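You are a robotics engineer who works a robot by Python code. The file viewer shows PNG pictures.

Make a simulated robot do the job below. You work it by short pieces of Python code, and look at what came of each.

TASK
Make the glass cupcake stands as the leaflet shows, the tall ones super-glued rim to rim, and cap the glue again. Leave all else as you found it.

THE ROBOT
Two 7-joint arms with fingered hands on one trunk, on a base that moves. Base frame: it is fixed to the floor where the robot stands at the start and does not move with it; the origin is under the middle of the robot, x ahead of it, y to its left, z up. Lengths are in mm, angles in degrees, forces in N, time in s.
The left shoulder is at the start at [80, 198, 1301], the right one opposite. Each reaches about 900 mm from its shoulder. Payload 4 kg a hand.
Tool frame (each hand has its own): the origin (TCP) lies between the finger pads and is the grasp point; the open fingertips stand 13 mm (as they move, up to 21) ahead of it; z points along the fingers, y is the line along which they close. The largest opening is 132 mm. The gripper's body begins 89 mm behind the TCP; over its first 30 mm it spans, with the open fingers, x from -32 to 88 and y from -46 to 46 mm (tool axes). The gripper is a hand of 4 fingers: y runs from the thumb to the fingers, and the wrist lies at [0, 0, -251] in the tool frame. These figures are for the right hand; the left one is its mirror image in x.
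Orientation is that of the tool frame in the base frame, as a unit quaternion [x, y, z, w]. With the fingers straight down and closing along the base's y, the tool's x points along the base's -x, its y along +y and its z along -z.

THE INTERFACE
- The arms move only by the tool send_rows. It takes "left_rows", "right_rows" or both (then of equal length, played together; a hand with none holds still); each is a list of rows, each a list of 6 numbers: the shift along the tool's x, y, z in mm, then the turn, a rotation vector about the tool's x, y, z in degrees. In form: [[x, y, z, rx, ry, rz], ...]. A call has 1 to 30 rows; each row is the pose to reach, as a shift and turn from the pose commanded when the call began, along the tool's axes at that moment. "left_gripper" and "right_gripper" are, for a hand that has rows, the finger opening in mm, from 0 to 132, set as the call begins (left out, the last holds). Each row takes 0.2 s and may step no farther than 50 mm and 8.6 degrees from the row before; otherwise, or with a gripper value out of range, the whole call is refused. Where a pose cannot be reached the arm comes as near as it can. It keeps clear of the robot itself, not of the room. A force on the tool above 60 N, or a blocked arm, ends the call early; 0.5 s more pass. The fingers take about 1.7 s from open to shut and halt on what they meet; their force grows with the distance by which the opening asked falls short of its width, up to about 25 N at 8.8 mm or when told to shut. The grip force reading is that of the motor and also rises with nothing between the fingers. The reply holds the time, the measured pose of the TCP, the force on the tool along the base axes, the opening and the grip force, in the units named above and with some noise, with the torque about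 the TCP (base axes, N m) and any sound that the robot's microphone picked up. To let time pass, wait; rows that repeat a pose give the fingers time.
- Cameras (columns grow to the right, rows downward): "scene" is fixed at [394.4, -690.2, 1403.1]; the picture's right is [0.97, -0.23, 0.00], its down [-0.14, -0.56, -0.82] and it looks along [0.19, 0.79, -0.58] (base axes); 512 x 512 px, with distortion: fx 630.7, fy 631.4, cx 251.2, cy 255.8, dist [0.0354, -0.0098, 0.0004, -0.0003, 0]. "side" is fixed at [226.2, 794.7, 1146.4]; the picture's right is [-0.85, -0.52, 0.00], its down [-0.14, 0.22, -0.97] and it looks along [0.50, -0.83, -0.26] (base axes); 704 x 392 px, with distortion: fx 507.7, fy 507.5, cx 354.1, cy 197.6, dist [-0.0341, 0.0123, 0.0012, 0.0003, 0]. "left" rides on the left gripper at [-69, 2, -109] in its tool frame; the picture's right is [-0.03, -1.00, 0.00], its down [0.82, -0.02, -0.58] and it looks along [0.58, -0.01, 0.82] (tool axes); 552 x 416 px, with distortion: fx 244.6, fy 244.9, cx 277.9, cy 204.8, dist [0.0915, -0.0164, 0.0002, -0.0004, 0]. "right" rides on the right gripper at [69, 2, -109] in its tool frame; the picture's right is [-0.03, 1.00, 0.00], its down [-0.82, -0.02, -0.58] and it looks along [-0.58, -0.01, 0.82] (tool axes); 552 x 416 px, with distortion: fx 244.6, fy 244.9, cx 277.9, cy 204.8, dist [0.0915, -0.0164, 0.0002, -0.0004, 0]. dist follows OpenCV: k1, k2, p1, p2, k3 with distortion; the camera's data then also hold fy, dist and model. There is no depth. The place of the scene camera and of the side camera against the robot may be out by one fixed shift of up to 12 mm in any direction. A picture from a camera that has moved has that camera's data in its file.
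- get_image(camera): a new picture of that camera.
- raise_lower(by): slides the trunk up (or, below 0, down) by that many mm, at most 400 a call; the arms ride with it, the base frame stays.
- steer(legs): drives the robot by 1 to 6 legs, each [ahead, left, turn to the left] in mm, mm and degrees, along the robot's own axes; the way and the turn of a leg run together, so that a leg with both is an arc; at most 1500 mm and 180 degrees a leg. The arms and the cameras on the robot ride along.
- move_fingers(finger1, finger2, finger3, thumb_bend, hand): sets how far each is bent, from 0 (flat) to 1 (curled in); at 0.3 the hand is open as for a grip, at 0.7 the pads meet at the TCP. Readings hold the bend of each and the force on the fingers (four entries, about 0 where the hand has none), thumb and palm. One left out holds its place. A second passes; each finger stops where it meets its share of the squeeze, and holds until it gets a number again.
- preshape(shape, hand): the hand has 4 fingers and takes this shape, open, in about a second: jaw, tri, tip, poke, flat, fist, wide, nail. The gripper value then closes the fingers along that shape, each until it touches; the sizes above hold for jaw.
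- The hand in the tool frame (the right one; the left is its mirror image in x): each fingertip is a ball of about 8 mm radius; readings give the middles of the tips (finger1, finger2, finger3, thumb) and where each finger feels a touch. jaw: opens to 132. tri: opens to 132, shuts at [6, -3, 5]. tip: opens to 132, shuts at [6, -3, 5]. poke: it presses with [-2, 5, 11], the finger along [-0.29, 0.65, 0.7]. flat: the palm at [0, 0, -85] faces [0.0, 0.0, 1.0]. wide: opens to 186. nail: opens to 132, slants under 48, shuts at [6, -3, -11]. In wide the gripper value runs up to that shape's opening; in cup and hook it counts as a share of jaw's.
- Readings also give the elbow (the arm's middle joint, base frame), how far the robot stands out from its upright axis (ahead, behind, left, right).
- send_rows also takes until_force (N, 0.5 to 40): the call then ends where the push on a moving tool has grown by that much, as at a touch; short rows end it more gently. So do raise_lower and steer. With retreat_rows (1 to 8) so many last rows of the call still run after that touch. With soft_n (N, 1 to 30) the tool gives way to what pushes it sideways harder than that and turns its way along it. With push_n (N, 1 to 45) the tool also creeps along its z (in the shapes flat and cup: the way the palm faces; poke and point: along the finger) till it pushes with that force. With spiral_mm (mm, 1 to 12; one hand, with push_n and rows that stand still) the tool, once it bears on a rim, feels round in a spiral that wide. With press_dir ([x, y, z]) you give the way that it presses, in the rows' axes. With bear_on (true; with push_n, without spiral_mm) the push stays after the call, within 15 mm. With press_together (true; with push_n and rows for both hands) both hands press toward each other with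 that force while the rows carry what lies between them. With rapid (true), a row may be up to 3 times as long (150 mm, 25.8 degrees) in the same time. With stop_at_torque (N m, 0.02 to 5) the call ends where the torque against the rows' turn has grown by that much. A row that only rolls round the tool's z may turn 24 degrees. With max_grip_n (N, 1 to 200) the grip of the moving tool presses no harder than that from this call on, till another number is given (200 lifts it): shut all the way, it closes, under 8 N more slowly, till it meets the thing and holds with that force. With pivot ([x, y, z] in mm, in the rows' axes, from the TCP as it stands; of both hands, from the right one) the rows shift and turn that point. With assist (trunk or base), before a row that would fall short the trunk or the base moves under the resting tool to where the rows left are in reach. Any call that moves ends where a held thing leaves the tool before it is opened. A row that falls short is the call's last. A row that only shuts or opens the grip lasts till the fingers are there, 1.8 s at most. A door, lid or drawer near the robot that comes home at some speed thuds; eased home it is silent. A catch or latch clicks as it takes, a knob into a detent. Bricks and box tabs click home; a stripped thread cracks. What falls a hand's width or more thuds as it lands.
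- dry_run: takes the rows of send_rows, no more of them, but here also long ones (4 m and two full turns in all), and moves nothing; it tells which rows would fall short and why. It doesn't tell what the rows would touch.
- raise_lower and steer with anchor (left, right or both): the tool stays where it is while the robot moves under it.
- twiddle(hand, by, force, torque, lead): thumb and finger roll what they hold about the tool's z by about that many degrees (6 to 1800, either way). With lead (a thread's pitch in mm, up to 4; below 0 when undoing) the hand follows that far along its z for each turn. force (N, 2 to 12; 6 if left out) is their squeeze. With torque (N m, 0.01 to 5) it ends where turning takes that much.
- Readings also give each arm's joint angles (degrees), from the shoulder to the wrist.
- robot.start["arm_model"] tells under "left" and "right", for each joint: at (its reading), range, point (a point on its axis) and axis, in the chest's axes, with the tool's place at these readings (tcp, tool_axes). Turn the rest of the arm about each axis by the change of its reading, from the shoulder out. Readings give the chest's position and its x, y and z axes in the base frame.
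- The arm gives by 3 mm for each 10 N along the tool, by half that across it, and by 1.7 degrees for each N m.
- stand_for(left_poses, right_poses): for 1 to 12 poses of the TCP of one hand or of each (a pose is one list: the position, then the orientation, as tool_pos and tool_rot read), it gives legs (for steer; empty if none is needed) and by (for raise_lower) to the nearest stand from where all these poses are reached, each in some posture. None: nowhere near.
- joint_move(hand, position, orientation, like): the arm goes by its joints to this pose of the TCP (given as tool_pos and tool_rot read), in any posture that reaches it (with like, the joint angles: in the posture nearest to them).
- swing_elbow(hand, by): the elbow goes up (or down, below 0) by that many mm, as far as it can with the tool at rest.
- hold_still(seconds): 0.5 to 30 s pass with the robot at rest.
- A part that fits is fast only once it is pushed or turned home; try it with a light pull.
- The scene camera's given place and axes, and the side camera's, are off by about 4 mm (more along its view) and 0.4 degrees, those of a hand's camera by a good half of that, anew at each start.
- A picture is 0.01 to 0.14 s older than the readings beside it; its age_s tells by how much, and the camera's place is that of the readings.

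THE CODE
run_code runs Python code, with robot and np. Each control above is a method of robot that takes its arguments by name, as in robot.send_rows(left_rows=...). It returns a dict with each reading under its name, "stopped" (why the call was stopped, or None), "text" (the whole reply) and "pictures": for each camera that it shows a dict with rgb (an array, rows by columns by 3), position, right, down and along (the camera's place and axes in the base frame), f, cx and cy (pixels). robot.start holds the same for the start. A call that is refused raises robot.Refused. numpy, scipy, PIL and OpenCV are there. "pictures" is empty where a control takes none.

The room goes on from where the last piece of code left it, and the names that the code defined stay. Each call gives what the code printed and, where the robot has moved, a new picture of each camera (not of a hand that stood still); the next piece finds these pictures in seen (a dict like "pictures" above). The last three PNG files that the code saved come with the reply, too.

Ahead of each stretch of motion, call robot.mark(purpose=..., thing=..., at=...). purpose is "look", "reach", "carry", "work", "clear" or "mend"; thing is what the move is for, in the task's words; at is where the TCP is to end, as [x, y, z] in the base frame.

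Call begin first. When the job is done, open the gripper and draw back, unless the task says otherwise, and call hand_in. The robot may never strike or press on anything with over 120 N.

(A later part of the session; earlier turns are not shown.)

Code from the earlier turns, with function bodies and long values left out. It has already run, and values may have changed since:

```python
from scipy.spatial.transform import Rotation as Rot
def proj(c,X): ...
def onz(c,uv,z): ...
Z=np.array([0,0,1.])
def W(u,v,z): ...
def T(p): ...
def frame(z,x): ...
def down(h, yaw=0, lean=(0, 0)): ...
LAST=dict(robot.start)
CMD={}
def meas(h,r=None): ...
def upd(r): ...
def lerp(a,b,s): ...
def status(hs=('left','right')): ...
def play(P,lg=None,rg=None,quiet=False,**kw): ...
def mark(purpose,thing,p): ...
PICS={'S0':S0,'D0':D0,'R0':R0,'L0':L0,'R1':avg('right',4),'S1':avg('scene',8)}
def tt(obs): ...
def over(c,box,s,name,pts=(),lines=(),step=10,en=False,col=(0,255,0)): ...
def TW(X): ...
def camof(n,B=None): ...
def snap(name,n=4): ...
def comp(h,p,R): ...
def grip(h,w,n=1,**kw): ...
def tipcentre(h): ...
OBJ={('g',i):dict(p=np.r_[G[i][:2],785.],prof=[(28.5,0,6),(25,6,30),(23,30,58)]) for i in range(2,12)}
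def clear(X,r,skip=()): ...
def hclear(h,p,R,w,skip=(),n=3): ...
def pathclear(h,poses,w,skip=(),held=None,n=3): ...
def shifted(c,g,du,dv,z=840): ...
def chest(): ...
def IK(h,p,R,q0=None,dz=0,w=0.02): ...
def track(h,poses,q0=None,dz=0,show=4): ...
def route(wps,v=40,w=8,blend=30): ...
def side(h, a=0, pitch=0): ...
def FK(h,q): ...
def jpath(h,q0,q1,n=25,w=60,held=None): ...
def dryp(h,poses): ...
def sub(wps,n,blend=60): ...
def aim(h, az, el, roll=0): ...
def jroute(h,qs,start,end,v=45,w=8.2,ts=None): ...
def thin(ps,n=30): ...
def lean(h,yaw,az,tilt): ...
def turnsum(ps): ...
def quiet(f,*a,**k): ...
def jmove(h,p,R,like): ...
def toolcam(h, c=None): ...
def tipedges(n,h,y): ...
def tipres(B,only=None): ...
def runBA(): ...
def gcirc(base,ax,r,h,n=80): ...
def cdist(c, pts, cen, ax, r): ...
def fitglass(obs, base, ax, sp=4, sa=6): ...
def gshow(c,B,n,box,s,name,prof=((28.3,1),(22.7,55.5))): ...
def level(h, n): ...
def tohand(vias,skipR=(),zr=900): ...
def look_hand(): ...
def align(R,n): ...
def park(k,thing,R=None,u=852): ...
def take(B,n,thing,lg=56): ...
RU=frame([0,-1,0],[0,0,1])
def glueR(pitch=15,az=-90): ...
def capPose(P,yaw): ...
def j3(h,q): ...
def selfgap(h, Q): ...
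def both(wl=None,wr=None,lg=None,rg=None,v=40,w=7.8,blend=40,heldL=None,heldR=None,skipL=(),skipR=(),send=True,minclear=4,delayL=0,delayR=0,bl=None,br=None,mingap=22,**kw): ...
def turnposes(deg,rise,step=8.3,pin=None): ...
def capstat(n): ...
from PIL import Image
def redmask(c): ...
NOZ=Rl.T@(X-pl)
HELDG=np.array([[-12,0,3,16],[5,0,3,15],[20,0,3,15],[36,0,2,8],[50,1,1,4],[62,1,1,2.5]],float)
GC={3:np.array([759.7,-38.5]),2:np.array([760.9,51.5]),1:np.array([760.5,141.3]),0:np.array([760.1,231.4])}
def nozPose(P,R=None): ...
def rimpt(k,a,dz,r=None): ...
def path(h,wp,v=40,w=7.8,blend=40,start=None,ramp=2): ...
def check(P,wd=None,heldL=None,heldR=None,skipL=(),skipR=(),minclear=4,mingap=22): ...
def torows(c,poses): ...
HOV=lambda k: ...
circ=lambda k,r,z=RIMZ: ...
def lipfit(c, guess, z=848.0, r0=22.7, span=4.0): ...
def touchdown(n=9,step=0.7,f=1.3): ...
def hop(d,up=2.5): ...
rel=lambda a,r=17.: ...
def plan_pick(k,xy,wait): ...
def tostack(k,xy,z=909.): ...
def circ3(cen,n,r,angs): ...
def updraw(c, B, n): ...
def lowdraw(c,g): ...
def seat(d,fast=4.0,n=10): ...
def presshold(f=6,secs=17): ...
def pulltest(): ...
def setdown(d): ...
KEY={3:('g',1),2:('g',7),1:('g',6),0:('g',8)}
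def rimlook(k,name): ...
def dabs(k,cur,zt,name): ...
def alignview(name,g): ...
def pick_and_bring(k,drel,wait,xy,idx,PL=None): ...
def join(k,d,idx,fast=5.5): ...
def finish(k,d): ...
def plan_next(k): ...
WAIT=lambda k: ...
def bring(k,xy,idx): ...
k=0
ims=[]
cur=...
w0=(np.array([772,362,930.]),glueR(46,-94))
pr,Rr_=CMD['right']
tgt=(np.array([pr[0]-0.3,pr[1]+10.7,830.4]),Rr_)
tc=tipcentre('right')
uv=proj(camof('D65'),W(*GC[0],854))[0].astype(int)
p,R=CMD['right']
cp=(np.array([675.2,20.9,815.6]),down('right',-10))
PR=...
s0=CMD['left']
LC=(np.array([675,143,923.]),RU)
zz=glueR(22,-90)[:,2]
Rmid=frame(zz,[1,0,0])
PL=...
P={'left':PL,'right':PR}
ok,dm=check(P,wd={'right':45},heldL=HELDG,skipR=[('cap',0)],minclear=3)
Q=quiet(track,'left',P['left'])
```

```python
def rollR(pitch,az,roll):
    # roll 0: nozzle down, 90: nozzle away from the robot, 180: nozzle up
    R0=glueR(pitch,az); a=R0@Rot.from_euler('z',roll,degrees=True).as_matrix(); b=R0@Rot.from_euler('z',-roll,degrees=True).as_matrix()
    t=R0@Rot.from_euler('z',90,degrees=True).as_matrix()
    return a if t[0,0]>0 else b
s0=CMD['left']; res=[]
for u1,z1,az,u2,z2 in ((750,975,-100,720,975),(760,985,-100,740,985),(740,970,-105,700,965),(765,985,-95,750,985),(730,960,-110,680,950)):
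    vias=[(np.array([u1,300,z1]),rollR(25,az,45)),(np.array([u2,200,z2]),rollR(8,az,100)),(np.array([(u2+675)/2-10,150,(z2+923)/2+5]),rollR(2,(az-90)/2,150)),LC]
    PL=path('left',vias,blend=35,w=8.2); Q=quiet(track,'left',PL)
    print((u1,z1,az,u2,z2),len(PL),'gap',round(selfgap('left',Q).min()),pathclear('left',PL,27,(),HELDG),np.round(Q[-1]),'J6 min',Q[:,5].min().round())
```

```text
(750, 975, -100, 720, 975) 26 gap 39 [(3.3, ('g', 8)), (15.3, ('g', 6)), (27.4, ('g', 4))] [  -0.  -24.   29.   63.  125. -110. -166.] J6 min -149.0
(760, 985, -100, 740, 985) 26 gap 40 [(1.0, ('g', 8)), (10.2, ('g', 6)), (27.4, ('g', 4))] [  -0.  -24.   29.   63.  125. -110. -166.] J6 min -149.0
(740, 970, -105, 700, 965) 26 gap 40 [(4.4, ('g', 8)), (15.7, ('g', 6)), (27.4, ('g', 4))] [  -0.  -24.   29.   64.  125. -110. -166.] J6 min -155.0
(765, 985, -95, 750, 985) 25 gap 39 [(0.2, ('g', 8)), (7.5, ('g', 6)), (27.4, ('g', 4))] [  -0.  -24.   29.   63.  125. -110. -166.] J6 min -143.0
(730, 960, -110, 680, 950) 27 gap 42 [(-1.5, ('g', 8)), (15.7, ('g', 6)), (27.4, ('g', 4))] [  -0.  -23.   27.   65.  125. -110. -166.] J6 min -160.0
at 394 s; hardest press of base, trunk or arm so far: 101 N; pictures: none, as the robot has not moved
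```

```python
LC=(np.array([663,143,925.]),RU); print(hclear('left',*LC,27))
best=None
for u1,z1,az,u2,z2,u3,z3 in ((745,975,-100,705,975,668,958),(740,975,-100,690,975,662,955),(745,980,-103,700,980,665,962),(735,970,-102,685,970,660,950)):
    vias=[(np.array([u1,300,z1]),rollR(25,az,45)),(np.array([u2,195,z2]),rollR(8,(az-90)/2-2,100)),(np.array([u3,145,z3]),rollR(2,-90,150)),LC]
    PL=path('left',vias,blend=35,w=8.2); Q=quiet(track,'left',PL)
    print((u1,z1,az,u2,z2),len(PL),'gap',round(selfgap('left',Q).min()),pathclear('left',PL,27,(),HELDG,n=4),np.round(Q[-1]),'J6 min',Q[:,5].min().round())
p,R=CMD['right']
cp=(np.array([675.2,20.9,815.6]),down('right',-10))
PR=path('right',[(p+Z*52,R),(np.array([700,130,962.]),down('right',-5)),(cp[0]+[0,5,105],cp[1]),(cp[0]+Z*30,cp[1])],blend=25,v=36)
for yaw in (-10,-25,-35):
    a=capPose((662.5,142.5,925+72+18),yaw)
    PP=PR+path('right',[cp],start=PR[-1])+path('right',[(cp[0]+Z*100,cp[1]),(a[0]+[0,-45,8],a[1]),a],start=cp)
    Q=quiet(track,'right',PP); print(yaw,np.round(selfgap('right',Q)),np.round(Q[-1]))
```

```text
[(22.0, ('g', 8)), (27.4, ('g', 6)), (28.2, ('g', 2))]
(745, 975, -100, 705, 975) 26 gap 21 [(14.2, ('g', 8)), (27.4, ('g', 6)), (28.2, ('g', 2)), (35.5, ('g', 4))] [  -0.  -27.   30.   65.  125. -110. -166.] J6 min -149.0
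(740, 975, -100, 690, 975) 26 gap 17 [(16.5, ('g', 8)), (27.4, ('g', 6)), (28.2, ('g', 2)), (35.5, ('g', 4))] [  -0.  -27.   31.   65.  125. -110. -166.] J6 min -150.0
(745, 980, -103, 700, 980) 26 gap 19 [(19.3, ('g', 8)), (27.4, ('g', 6)), (28.2, ('g', 2)), (35.5, ('g', 4))] [  -0.  -27.   31.   65.  125. -110. -166.] J6 min -153.0
(735, 970, -102, 685, 970) 26 gap 18 [(14.0, ('g', 8)), (27.4, ('g', 6)), (28.2, ('g', 2)), (35.5, ('g', 4))] [  -0.  -27.   31.   65.  125. -110. -166.] J6 min -152.0
-10 [75. 72. 61. 69. 74. 73. 64. 53. 41. 37. 36. 36. 36. 35. 35. 35. 36. 37. 43. 54. 65. 79. 88. 91.] [ -28.  -55.   95.   73.   62. -150.   10.]
-25 [75. 72. 61. 69. 74. 73. 64. 53. 41. 37. 36. 36. 36. 35. 35. 35. 36. 37. 42. 53. 65. 78. 87. 91.] [ -28.  -56.   95.   74.   61. -149.   24.]
-35 [75. 72. 61. 69. 74. 73. 64. 53. 41. 37. 36. 36. 36. 35. 35. 35. 36. 37. 42. 52. 64. 77. 87. 91.] [ -27.  -57.   95.   75.   61. -149.   34.]
at 394 s; hardest press of base, trunk or arm so far: 101 N; pictures: none, as the robot has not moved
```

```python
LC=(np.array([668,138,925.]),RU)
vias=[(np.array([748,300,982.]),rollR(25,-103,45)),(np.array([708,190,982.]),rollR(8,-99,100)),(np.array([675,138,962.]),rollR(2,-92,150)),LC]
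PL=[CMD['left']]*3+path('left',vias,blend=35,w=8.2)
p,R=CMD['right']
PR=path('right',[(p+Z*52,R),(np.array([700,130,962.]),down('right',-5)),(cp[0]+[0,5,105],cp[1]),(cp[0]+Z*32,cp[1])],blend=25,v=36)
P={'left':PL,'right':PR}; ok,dm=check(P,heldL=HELDG,minclear=3); print(ok,dm,pathclear('left',PL,27,(),HELDG))
assert ok and dm>15 and pathclear('left',PL,27,(),HELDG)[0][0]>12
mark('reach','glue cap',cp[0])
r=play(P); print([l for l in r['text'].split('\n') if 'leant' in l or 'heard' in l])
cr=snap('R67',4); cl=snap('L67',4); cd=snap('D67',4)
pr,Rr_=PICS['R67']['tool']['right']
top=np.array([657.3,23.8,821.5])
over(cr,(245,80,315,170),9,'a.png',en=0.8,lines=[proj(cr,TW(circ3(top,Z,6.8,np.arange(0,360,10)))),proj(cr,TW(circ3(top-Z*28,Z,7.3,np.arange(90,270,10))))])
```

```text
left 29 rows [(16.0, ('g', 8)), (21.5, ('g', 6)), (31.2, ('g', 2))] column gap 24 end q [  -1.  -26.   30.   64.  125. -108. -167.]
right 29 rows [(5.0, ('g', 8)), (11.3, ('g', 6)), (21.4, ('g', 7))] column gap 36 end q [  -5.  -43.   51.   88.   40. -119.  -35.]
hand to hand min 37.0 at row 28 end 37.0
['every row is in reach']
True 36.825139440416706 [(16.0, ('g', 8)), (21.1, ('g', 6)), (31.2, ('g', 2))]
t 400.9 stopped: None []
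  left pos [667.5 137.6 924.4] err [-0.5 -0.4 -0.6] rot err 0.23 F [-0.6  0.5 -0.2] w 25.4 gf 3.2 ff [2.0, 2.1, 2.0, 0.0, 2.1, 0.0] 
     q [-1.2, -26.4, 30.6, 65.4, 124.9, -108.4, -165.8] elbow [ 393.   395.5 1066.8]
  right pos [674.6  20.3 847.8] err [-0.6 -0.6  0.2] rot err 0.12 F [-0.3 -0.1  0.2] w 60.7 gf 0.2 ff [0.0, 0.0, 0.0, 0.0, 0.0, 0.0] 
     q [-4.6, -43.5, 52.2, 88.1, 40.7, -119.4, -34.6] elbow [ 370.7   -5.9 1096.4]
[]
at 401 s; hardest press of base, trunk or arm so far: 101 N; pictures: scene, right, left, side, a.png
```

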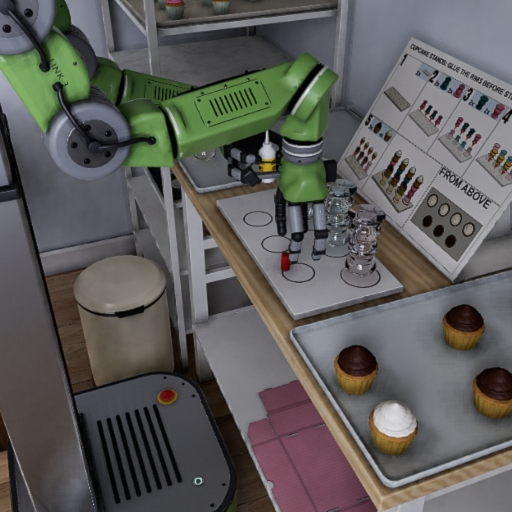

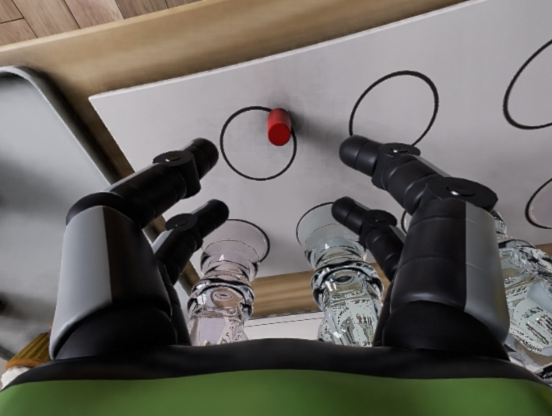

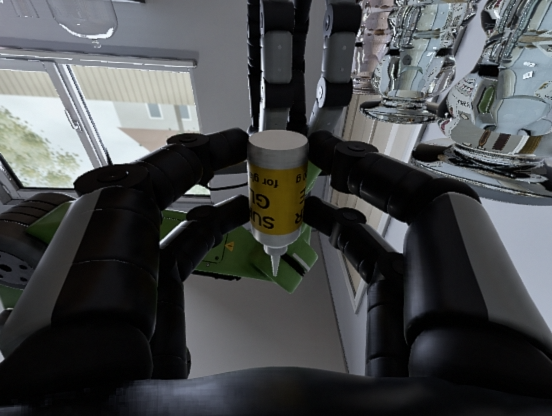

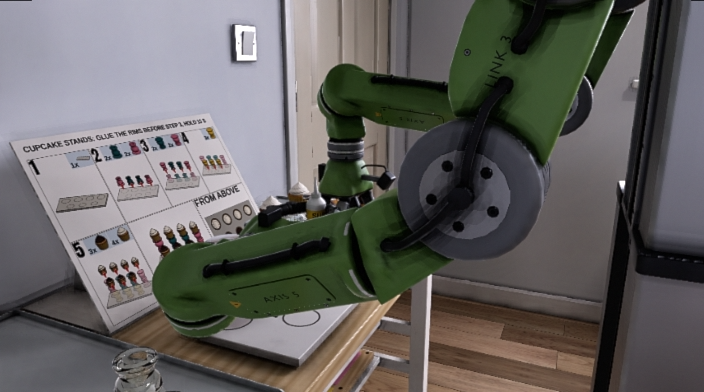

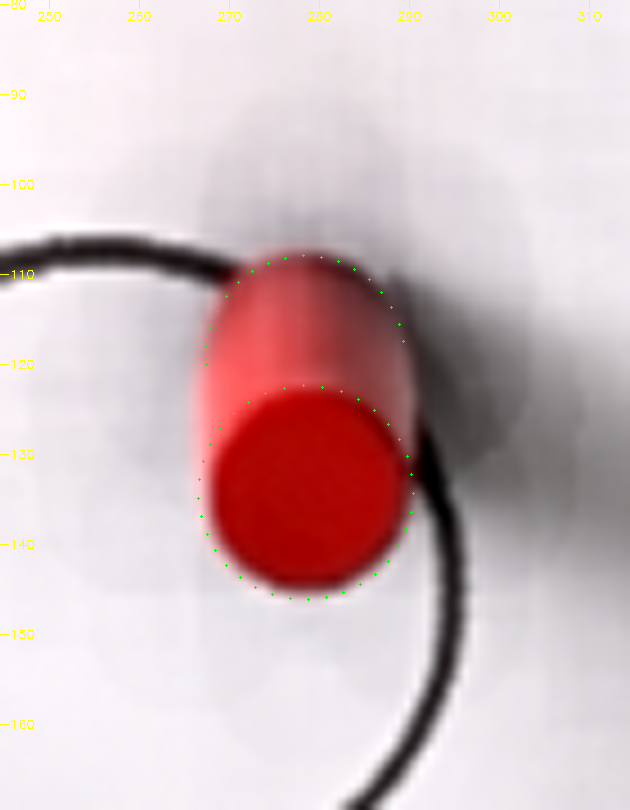

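```python
p,R=CMD['right']
play({'right':path('right',[(p-Z*32.8+[0.1,0.3,0],R)],v=12)},rg=30)
grip('right',0,n=2,max_grip_n=14)
cr=snap('R68',2); del OBJ[('cap',0)]
over(cr,(245,115,315,185),8,'a.png',en=0.8)
cl=camof('L67'); cd=camof('D67'); pl,Rl=meas('left'); tip=pl+Rl@NOZ
Image.fromarray(np.hstack([over(cl,(250,225,300,290),10,None,en=0.8,pts=proj(cl,TW([tip]))),over(cd,(290,160,340,225),10,None,en=0.8,pts=proj(cd,TW([tip])))])).save('b.png'); print(tip)
```

```text
t 402.4 stopped: None []
  right pos [676.1  20.7 814.1] err [ 0.8 -0.5 -0.7] rot err 0.12 F [0.  0.  0.1] w 30.6 gf 0.0 ff [0.0, 0.0, 0.0, 0.0, 0.0, 0.1] 
     q [-4.9, -40.3, 47.4, 84.9, 36.8, -112.4, -38.1] elbow [ 369.    -8.  1089.6]
t 404.1 stopped: None []
  right pos [676.1  20.6 814.3] err [ 0.8 -0.6 -0.5] rot err 0.12 F [-0.1  0.1  0.1] w 7.4 gf 13.4 ff [6.6, 0.0, 0.0, 0.0, 6.7, 0.0] 
     q [-4.9, -40.4, 47.4, 85.0, 36.8, -112.4, -38.1] elbow [ 369.    -8.  1089.6]
   tips [[17.4, 10.4, 5.7], [-18.3, 4.9, 5.5], [-17.8, -6.0, 3.5], [19.7, -13.6, 4.4]]
[666.2 136.7 989.3]
at 404 s; hardest press of base, trunk or arm so far: 101 N; pictures: scene, right, side, a.png, b.png
```

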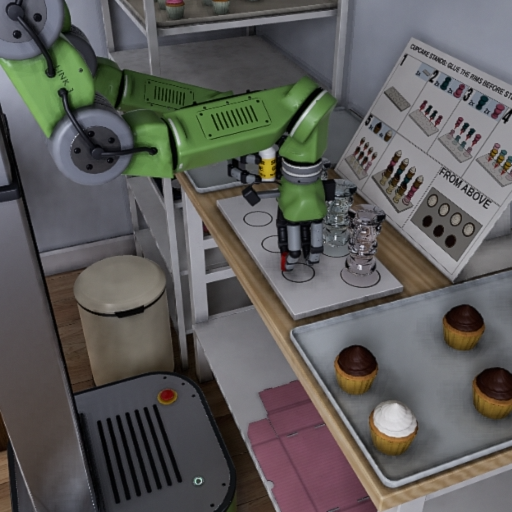

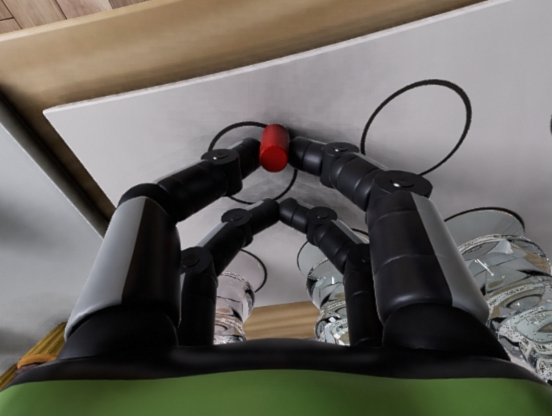

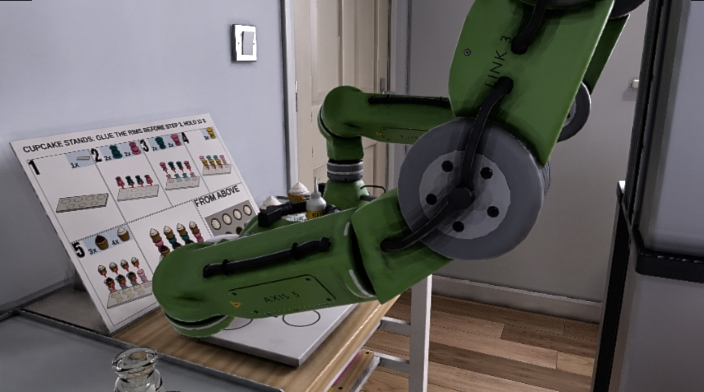

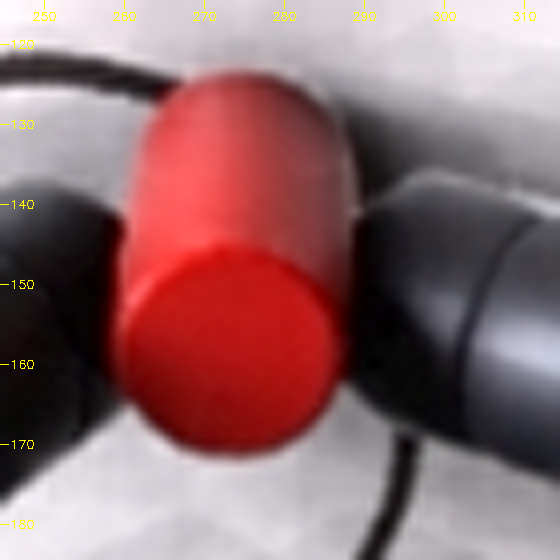

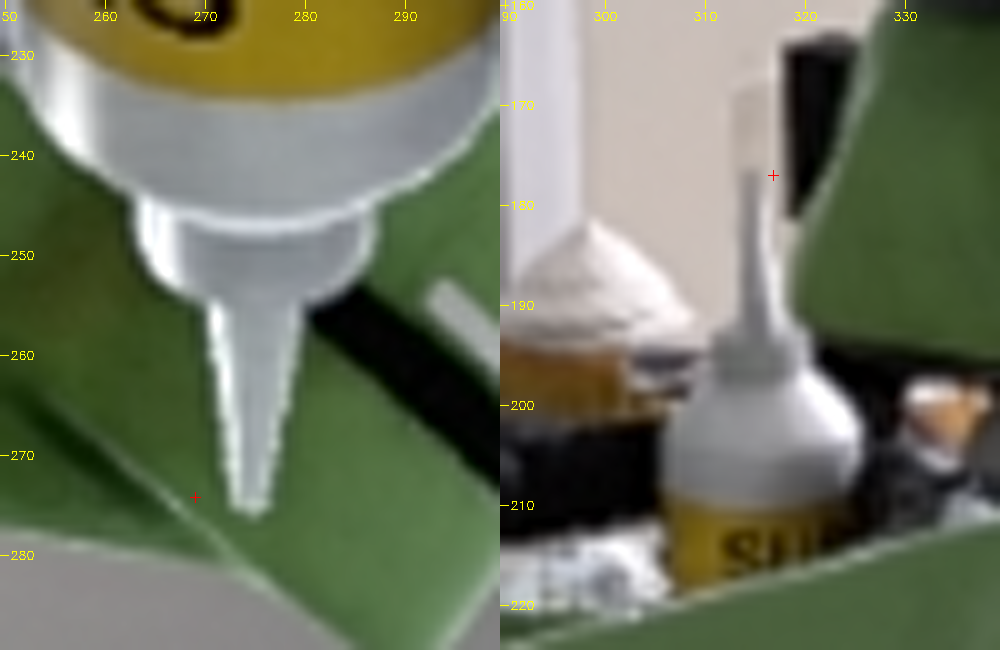

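```python
X,res=tt([(cd,(315.3,176.6)),(cl,(274.5,275.8))]); pl,Rl=PICS['L67']['tool']['left']; print(X,res,'tool',Rl.T@(X-pl))
c=camof('R68'); pr,Rr_=PICS['R68']['tool']['right']
ctop=Rr_.T@(T(onz(c,(273.3,158.3),821.5))-pr); cb=Rr_.T@(T(onz(c,(274.6,123.3),793.5))-pr); print('top',ctop,'bottom near edge',cb)
CB=np.array([cb[0]-7.3,cb[1],cb[2]])
p,R=CMD['right']; R1=R
aim_=X+[0,0,5.5]; tgt=comp('right',aim_-meas('right')[1]@CB,meas('right')[1]); print(tgt[0])
PR=path('right',[(p+Z*95,R),(tgt[0]+[0,-60,4],R),(tgt[0]+[0,-10,6],R),(tgt[0],R)],blend=25,v=34)
P={'right':PR}; ok,dm=check(P,heldL=HELDG,heldR=np.array([[20,-2,z,7.5] for z in (0,8,14)]),skipR=['table']); print(ok,dm,[np.round(q+Rq@CB) for q,Rq in PR])
assert ok
mark('carry','glue cap',tgt[0]-Z*28)
upd(robot.send_rows(left_rows=[[0.]*6],max_grip_n=9))
r=play(P); print([l for l in r['text'].split('\n') if 'leant' in l or 'heard' in l]); status(('left',))
cr=snap('R69',4); cl=snap('L69',4); cd=snap('D69',6); cs=snap('S69',6)
Image.fromarray(np.hstack([over(cl,(250,240,300,320),10,None,en=0.8),over(cd,(290,140,340,220),10,None,en=0.8),over(cs,(245,100,295,180),10,None,en=0.8)])).save('b.png')
over(cr,(245,85,315,185),8,'a.png',en=0.8)
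```

```text
[669.2 137.  989.9] [0.6 0.6] tool [65.5 -1.8  0.5]
top [19.1 -1.1 -7.2] bottom near edge [26.4 -0.5 20.9]
[ 687.2  134.8 1016.7]
right 11 rows [(17.5, ('g', 7)), (32.1, ('g', 1)), (63.4, ('g', 6))] column gap 36 end q [ -27.  -53.   94.   73.   63. -151.   10.]
hand to hand min 6.0 at row 10 end 6.0
['every row is in reach']
True 5.763439671920338 [array([656.,  24., 804.]), array([656.,  24., 824.]), array([656.,  24., 855.]), array([657.,  26., 885.]), array([659.,  36., 914.]), array([662.,  49., 941.]), array([665.,  62., 969.]), array([668.,  79., 993.]), array([ 668.,  108., 1001.]), array([ 668.,  128., 1000.]), array([668., 138., 996.])]
t 407.5 stopped: None []
  right pos [ 688.4  133.2 1015.6] err [ 1.2 -1.6 -1.1] rot err 0.12 F [0.4 0.8 0.2] w 7.9 gf 6.4 ff [5.8, 0.0, 0.0, 0.1, 5.9, 0.0] 
     q [-26.9, -50.6, 90.2, 75.8, 65.8, -154.7, 13.0] elbow [ 426.1   -0.7 1169.3]
[]
t 407.5 stopped: None []
  left pos [667.6 137.8 924.5] err [-0.4 -0.2 -0.5] rot err 0.23 F [ 0.7 -0.5 -0.8] w 24.7 gf 8.9 ff [6.3, 6.4, 6.2, 0.0, 6.6, 0.0] 
     q [-1.2, -26.6, 31.3, 64.4, 124.9, -108.4, -166.3] elbow [ 399.5  392.3 1067.4]
at 407 s; hardest press of base, trunk or arm so far: 101 N; pictures: scene, right, side, b.png, a.png
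```

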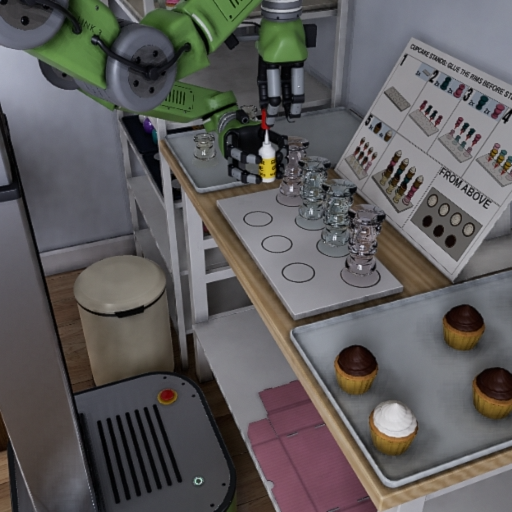

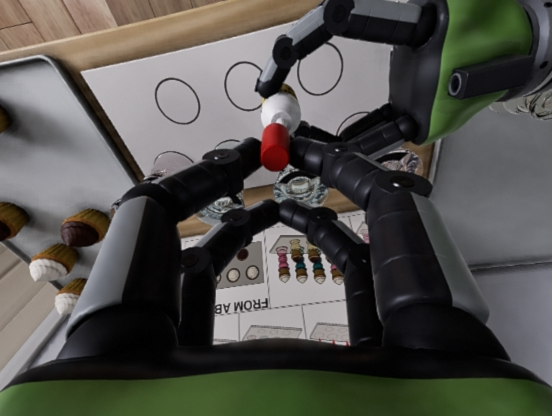

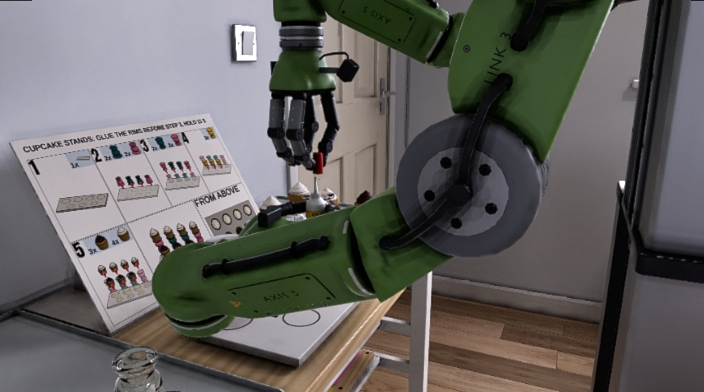

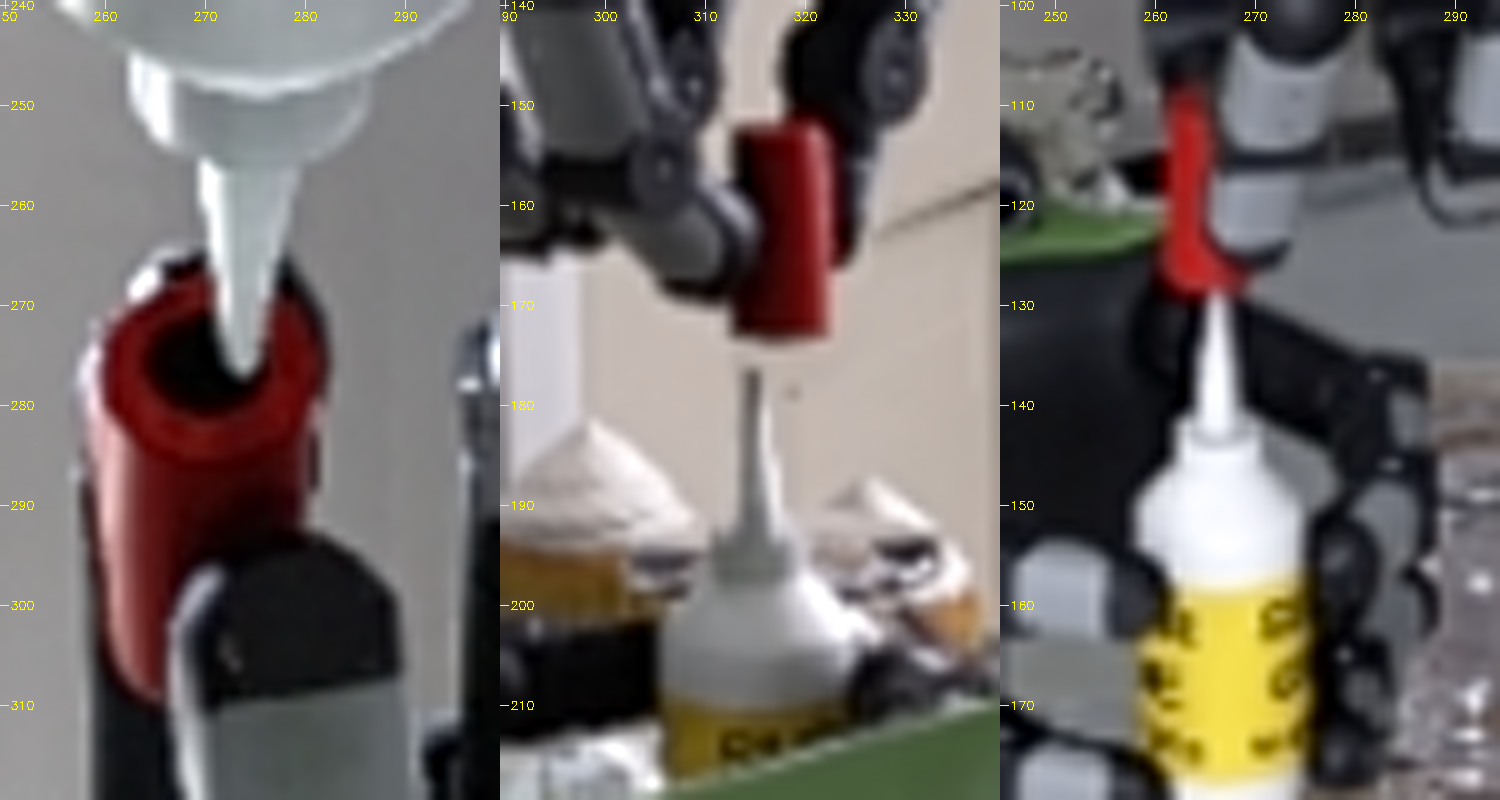

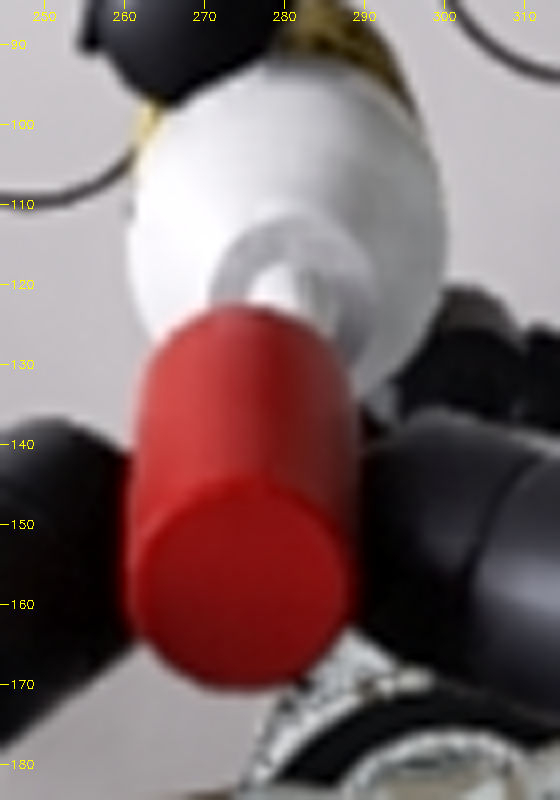

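```python
nt,r1=tt([(cl,(273.7,276.6)),(cd,(315.3,176.4))]); cbm,r2=tt([(cl,(270.6,275.6)),(cd,(317.5,172.9))]); print('tip',nt,r1,'cap bottom',cbm,r2,'diff',nt-cbm)
nb,r3=tt([(cr,(281,121)),(cd,(315.7,193.6)),(cs,(266,141.8))]); ct,r4=tt([(cr,(274.8,157.8)),(cd,(317.7,151.7))]); print('neck top',nb,r3,'cap top',ct,r4)
print('right cam only: neck top',T(onz(cr,(281,121),nt[2]-24.5)),'cap bottom near edge',T(onz(cr,(275.3,122.3),cbm[2])),'cap top',T(onz(cr,(274.8,157.8),cbm[2]+29)))
print('scene: tip',T(onz(cs,(266.2,129.3),nt[2])))
pl,Rl=meas('left')
bb=tt([(cl,(278.7,141)),(cs,(266.6,180))]); print(bb)
```

```text
tip [668.8 137.5 990.3] [0.5 0.5] cap bottom [667.  133.5 994.7] [0.2 0.2] diff [ 1.8  4.  -4.3]
neck top [667.8 139.  966.4] [0.4 1.1 1. ] cap top [ 665.3  135.5 1025.7] [0.6 0.6]
right cam only: neck top [668.2 138.6 965.8] cap bottom near edge [659.8 136.9 994.7] cap top [ 666.9  135.5 1023.7]
scene: tip [667.3 136.9 990.3]
(array([669.4, 137.7, 899.2]), array([1.7, 1.7]))
at 407 s; hardest press of base, trunk or arm so far: 101 N; pictures: none, as the robot has not moved
```

```python
p,R=CMD['right']; d=np.array([1.4,3.3,0])
mark('work','glue cap',p+d-Z*31)
poses=[(p+d*0.6,R),(p+d-Z*1,R)]+[(p+d-Z*z,R) for z in (4,8,12,16,20,23,25)]+[(p+d-Z*(25+1.1*(i+1)),R) for i in range(13)]
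r=play({'right':poses},until_force=12); print([l for l in r['text'].split('\n') if 'heard' in l or 'mean' in l]); status(('left',))
print(LAST['right_fingertips'],LAST['left_fingertips'])
cr=snap('R70',4); cl=snap('L70',4); cd=snap('D70',6); cs=snap('S70',6)
Image.fromarray(np.hstack([over(camof('L41'),(235,120,320,300),5,None,en=0.7),over(cl,(235,120,320,300),5,None,en=0.7),over(cd,(290,150,340,240),10,None,en=0.8)])).save('b.png')
over(cr,(245,85,315,185),8,'a.png',en=0.8)
```

```text
t 412.4 stopped: None []
  right pos [688.6 136.7 976.2] err [ 0.  -1.4 -1.2] rot err 0.26 F [-0.6 -0.  -0.1] w 7.7 gf 7.6 ff [9.9, 0.1, 0.0, 0.1, 11.7, 0.0] 
     q [-27.3, -45.5, 79.4, 78.4, 59.6, -147.1, 7.1] elbow [ 426.5   -3.  1145.3]
[]
t 412.4 stopped: None []
  left pos [668.7 137.5 926.8] err [ 0.7 -0.5  1.8] rot err 0.26 F [-0.5 -0.3  0.6] w 19.8 gf 6.1 ff [0.0, 0.0, 0.1, 0.1, 0.0, 0.1] 
     q [-1.2, -26.6, 31.4, 64.5, 124.9, -108.3, -166.3] elbow [ 396.5  393.1 1068.7]
[[18.2, 10.7, 4.2], [-17.7, 4.1, 3.3], [-17.8, -6.0, 3.5], [17.5, -11.8, 3.5]] [[-17.8, 7.3, -0.2], [17.7, 8.1, 2.0], [18.5, -8.1, 1.1], [-17.6, -10.6, 0.3]]
at 414 s; hardest press of base, trunk or arm so far: 101 N; pictures: scene, right, left, side, b.png, a.png
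```

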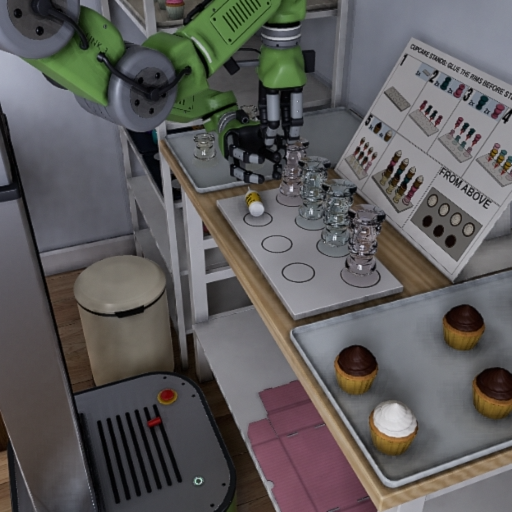

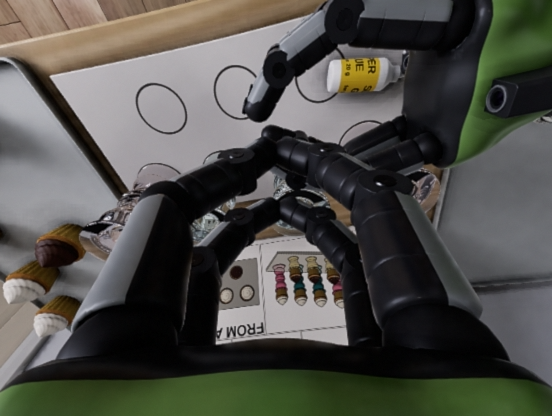

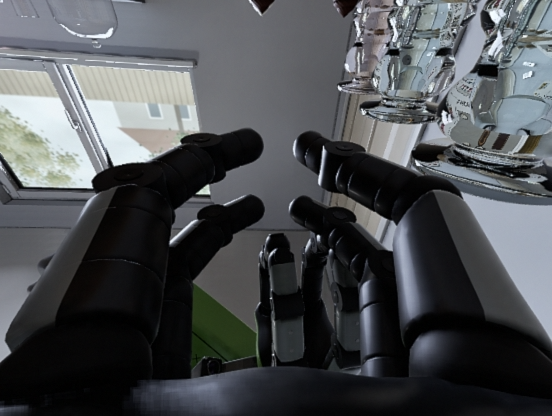

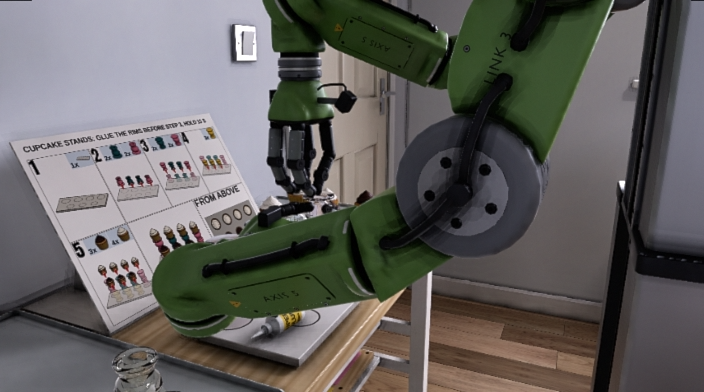

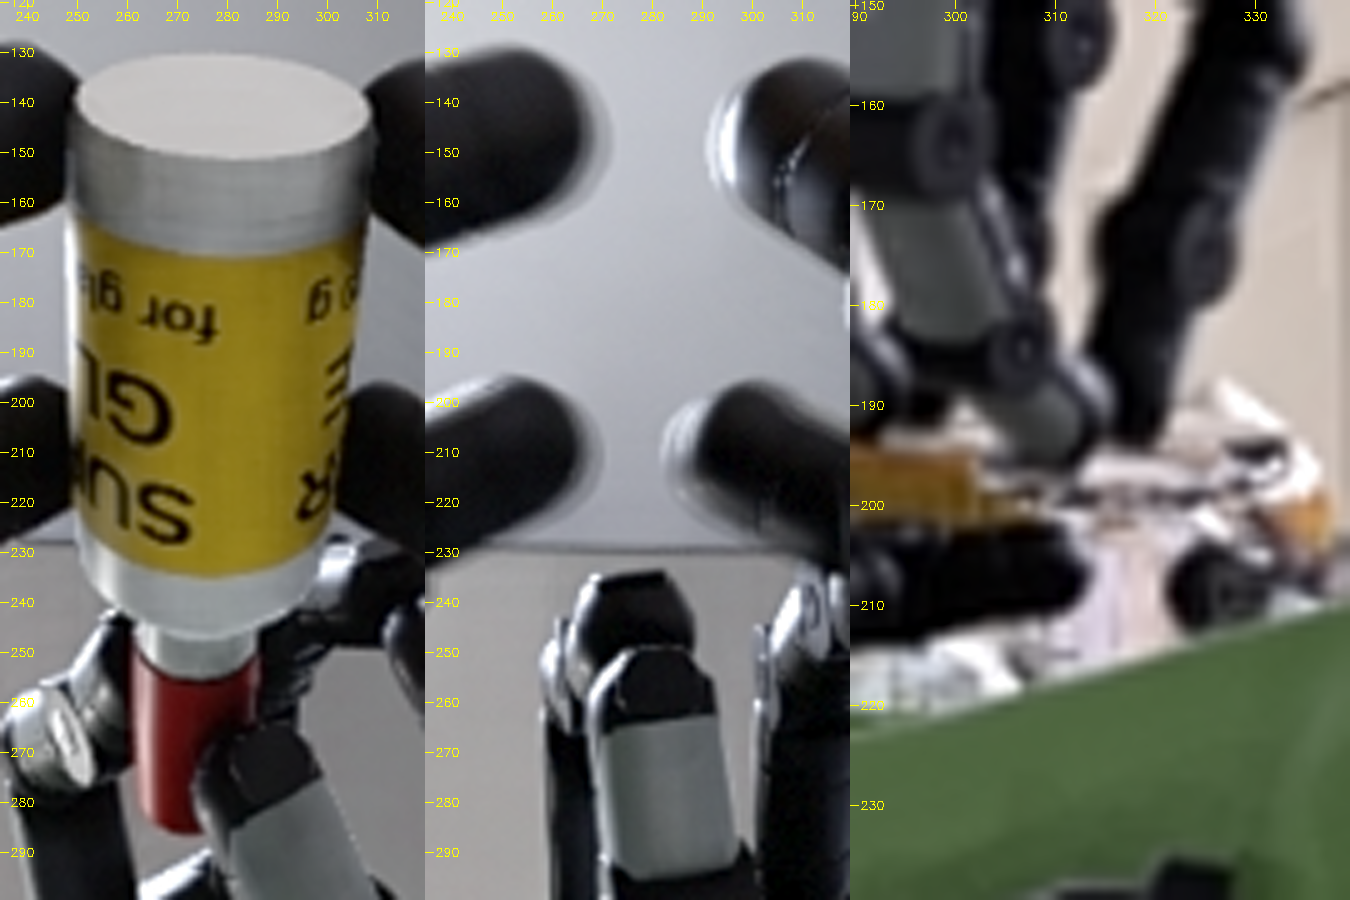

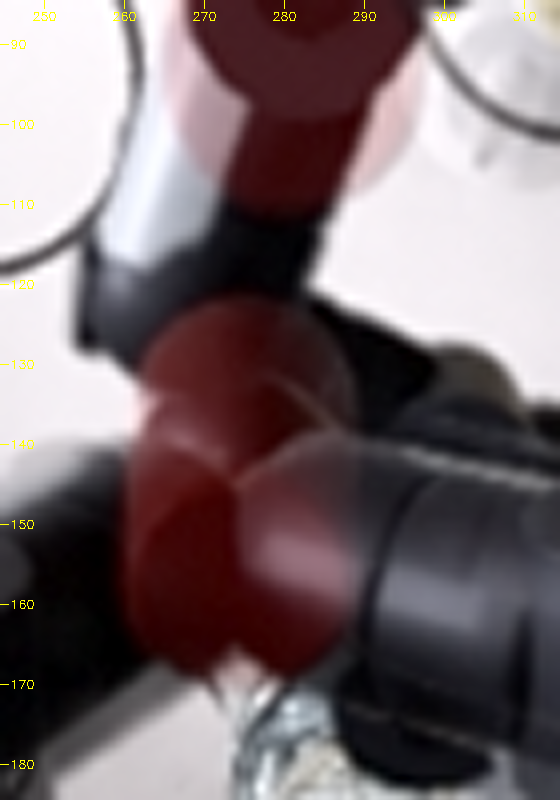

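```python
cs=snap('S71',8); cd=snap('D71',8); cr=snap('R71',4); cl=snap('L71',4)
print(LAST['t'])
over(cs,(60,340,260,512),6,'a.png',en=0.8,step=20)
Image.fromarray(np.hstack([over(cs,(205,140,405,320),4,None,en=0.8,step=20),over(cd,(170,200,370,380),4,None,en=0.8,step=20)])).save('b.png')
over(cr,(260,10,440,140),6,'c.png',en=0.8)
print(robot.start.keys())
```

```text
412.4
dict_keys(['stopped', 'text', 't', 'left_tool_pos', 'left_tool_rot', 'left_contact_force', 'left_wrist_torque', 'left_width', 'left_gripper_force', 'left_shape', 'left_bend', 'left_finger forces', 'left_fingertips', 'left_joint angles', 'left_elbow', 'right_tool_pos', 'right_tool_rot', 'right_contact_force', 'right_wrist_torque', 'right_width', 'right_gripper_force', 'right_shape', 'right_bend', 'right_finger forces', 'right_fingertips', 'right_joint angles', 'right_elbow', 'trunk travel left (down, up)', 'robot x, y, heading', 'stands out', 'chest position', 'chest axes', 'pictures', 'arm_model'])
at 414 s; hardest press of base, trunk or arm so far: 101 N; pictures: a.png, b.png, c.png
```

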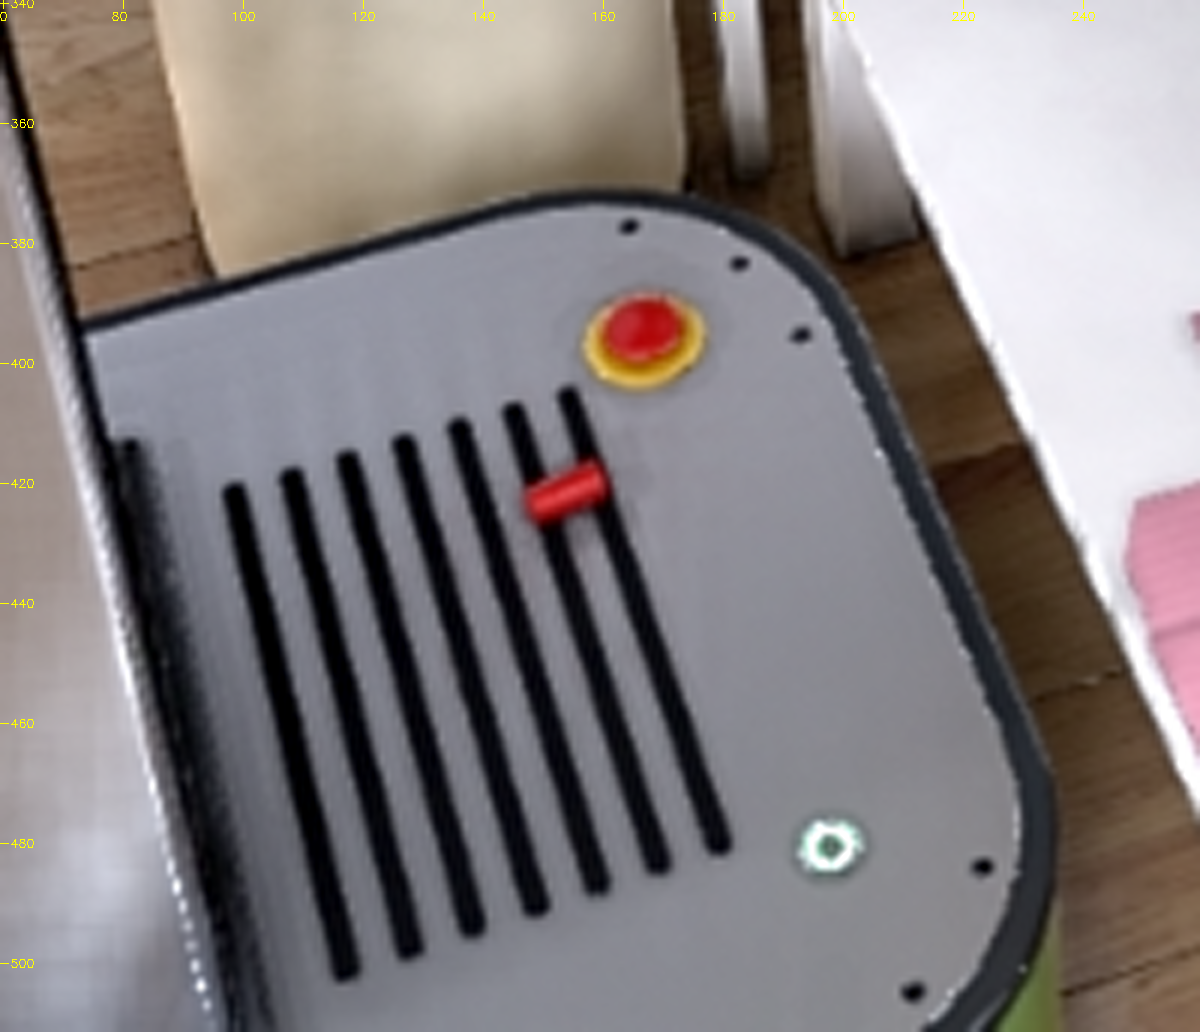

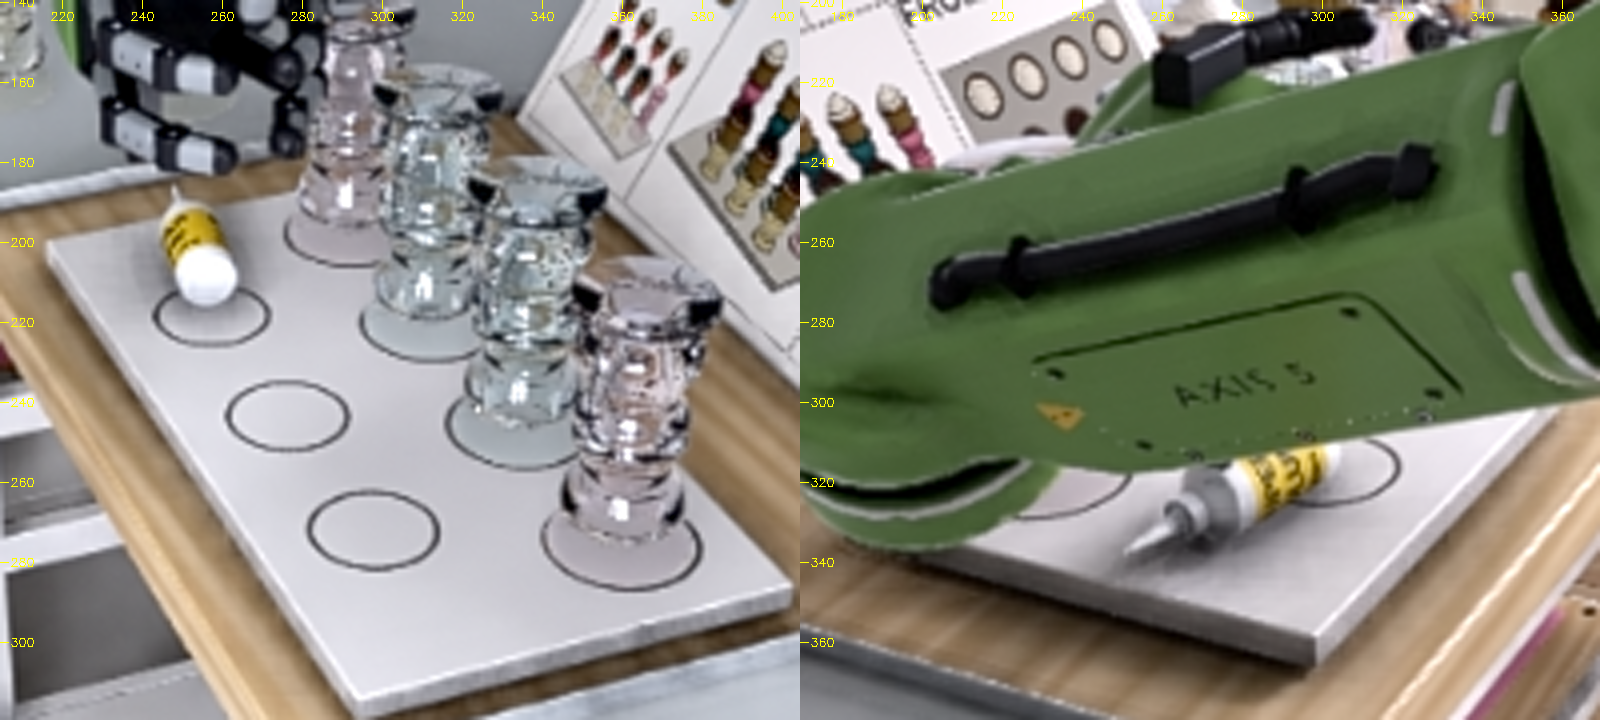

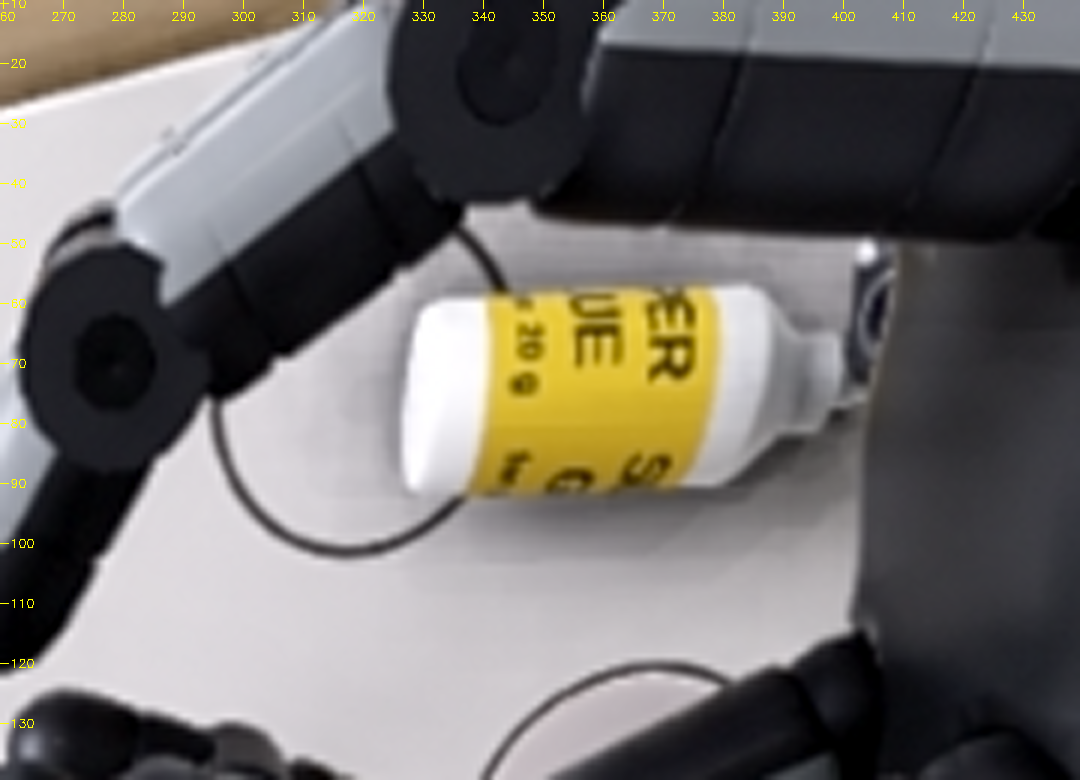

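```python
upd(robot.hold_still(seconds=0.5)) if False else None
x,y,hd=LAST['robot x, y, heading']; print(x,y,hd)
Rb=Rot.from_euler('z',hd,degrees=True).as_matrix(); toR=lambda P:Rb.T@(np.array(P)-[x,y,0])
for z in (240,260,280,300,320):
    a=toR(onz(cs,(154,404),z)); b=toR(onz(cs,(179.2,481.5),z)); e=toR(onz(cs,(98.3,420.5),z)); f=toR(onz(cs,(117,502.5),z))
    s1=toR(onz(cs,(193,395.3),z)); s2=toR(onz(cs,(223,484),z))
    print(z,'grille front',a,b,'back',e,f,'screws',s1,s2,'cap',toR(onz(cs,(153.8,421.6),z+7)))
B0,r0=tt([(cs,(256,209.3)),(cr,(332.5,75.5))]); N0,r1=tt([(cs,(247.7,184.5)),(cd,(251,338.5))]); print('base',B0,r0,'tip',N0,r1,np.linalg.norm(N0-B0))
print([k for k in PICS if k[0]=='S']); over(camof('S0'),(0,256,256,512),3,'a.png',en=0.8,step=20); over(camof('D0'),(0,0,704,392),2,'b.png',step=50)
```

```text
316.3 231.7 7.9
240 grille front [110.2 127.5 240. ] [ 107.2 -102.5  240. ] back [-23.6 127.6 240. ] [ -25.8 -102.1  240. ] screws [205.7 118.6 240. ] [ 191.9 -143.2  240. ] cap [ 95.7  69.2 247. ]
260 grille front [107.6 109.3 260. ] [ 104.7 -116.7  260. ] back [-23.9 109.5 260. ] [ -26.1 -116.3  260. ] screws [201.5 100.6 260. ] [ 187.9 -156.7  260. ] cap [ 93.3  51.9 267. ]
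280 grille front [104.9  91.2 280. ] [ 102.1 -130.9  280. ] back [-24.2  91.4 280. ] [ -26.4 -130.5  280. ] screws [197.2  82.6 280. ] [ 183.9 -170.2  280. ] cap [ 90.9  34.7 287. ]
300 grille front [102.3  73.  300. ] [  99.5 -145.1  300. ] back [-24.6  73.2 300. ] [ -26.7 -144.7  300. ] screws [193.   64.6 300. ] [ 179.9 -183.7  300. ] cap [ 88.5  17.5 307. ]
320 grille front [ 99.7  54.9 320. ] [  97.  -159.3  320. ] back [-24.9  55.1 320. ] [ -27.  -158.9  320. ] screws [188.7  46.6 320. ] [ 175.9 -197.2  320. ] cap [ 86.1   0.2 327. ]
base [672.5 196.6 806.1] [0.7 0.7] tip [687.4 284.9 808.8] [1.6 1.6] 89.64577083206935
['S0', 'S1', 'S2', 'S3', 'S6', 'S8', 'S10', 'S12', 'S14', 'S19', 'S35', 'S39', 'S43', 'S44', 'S45', 'S46', 'S51', 'S52', 'S53', 'S54', 'S57', 'S61', 'S65', 'S69', 'S70', 'S71']
at 414 s; hardest press of base, trunk or arm so far: 101 N; pictures: a.png, b.png
```

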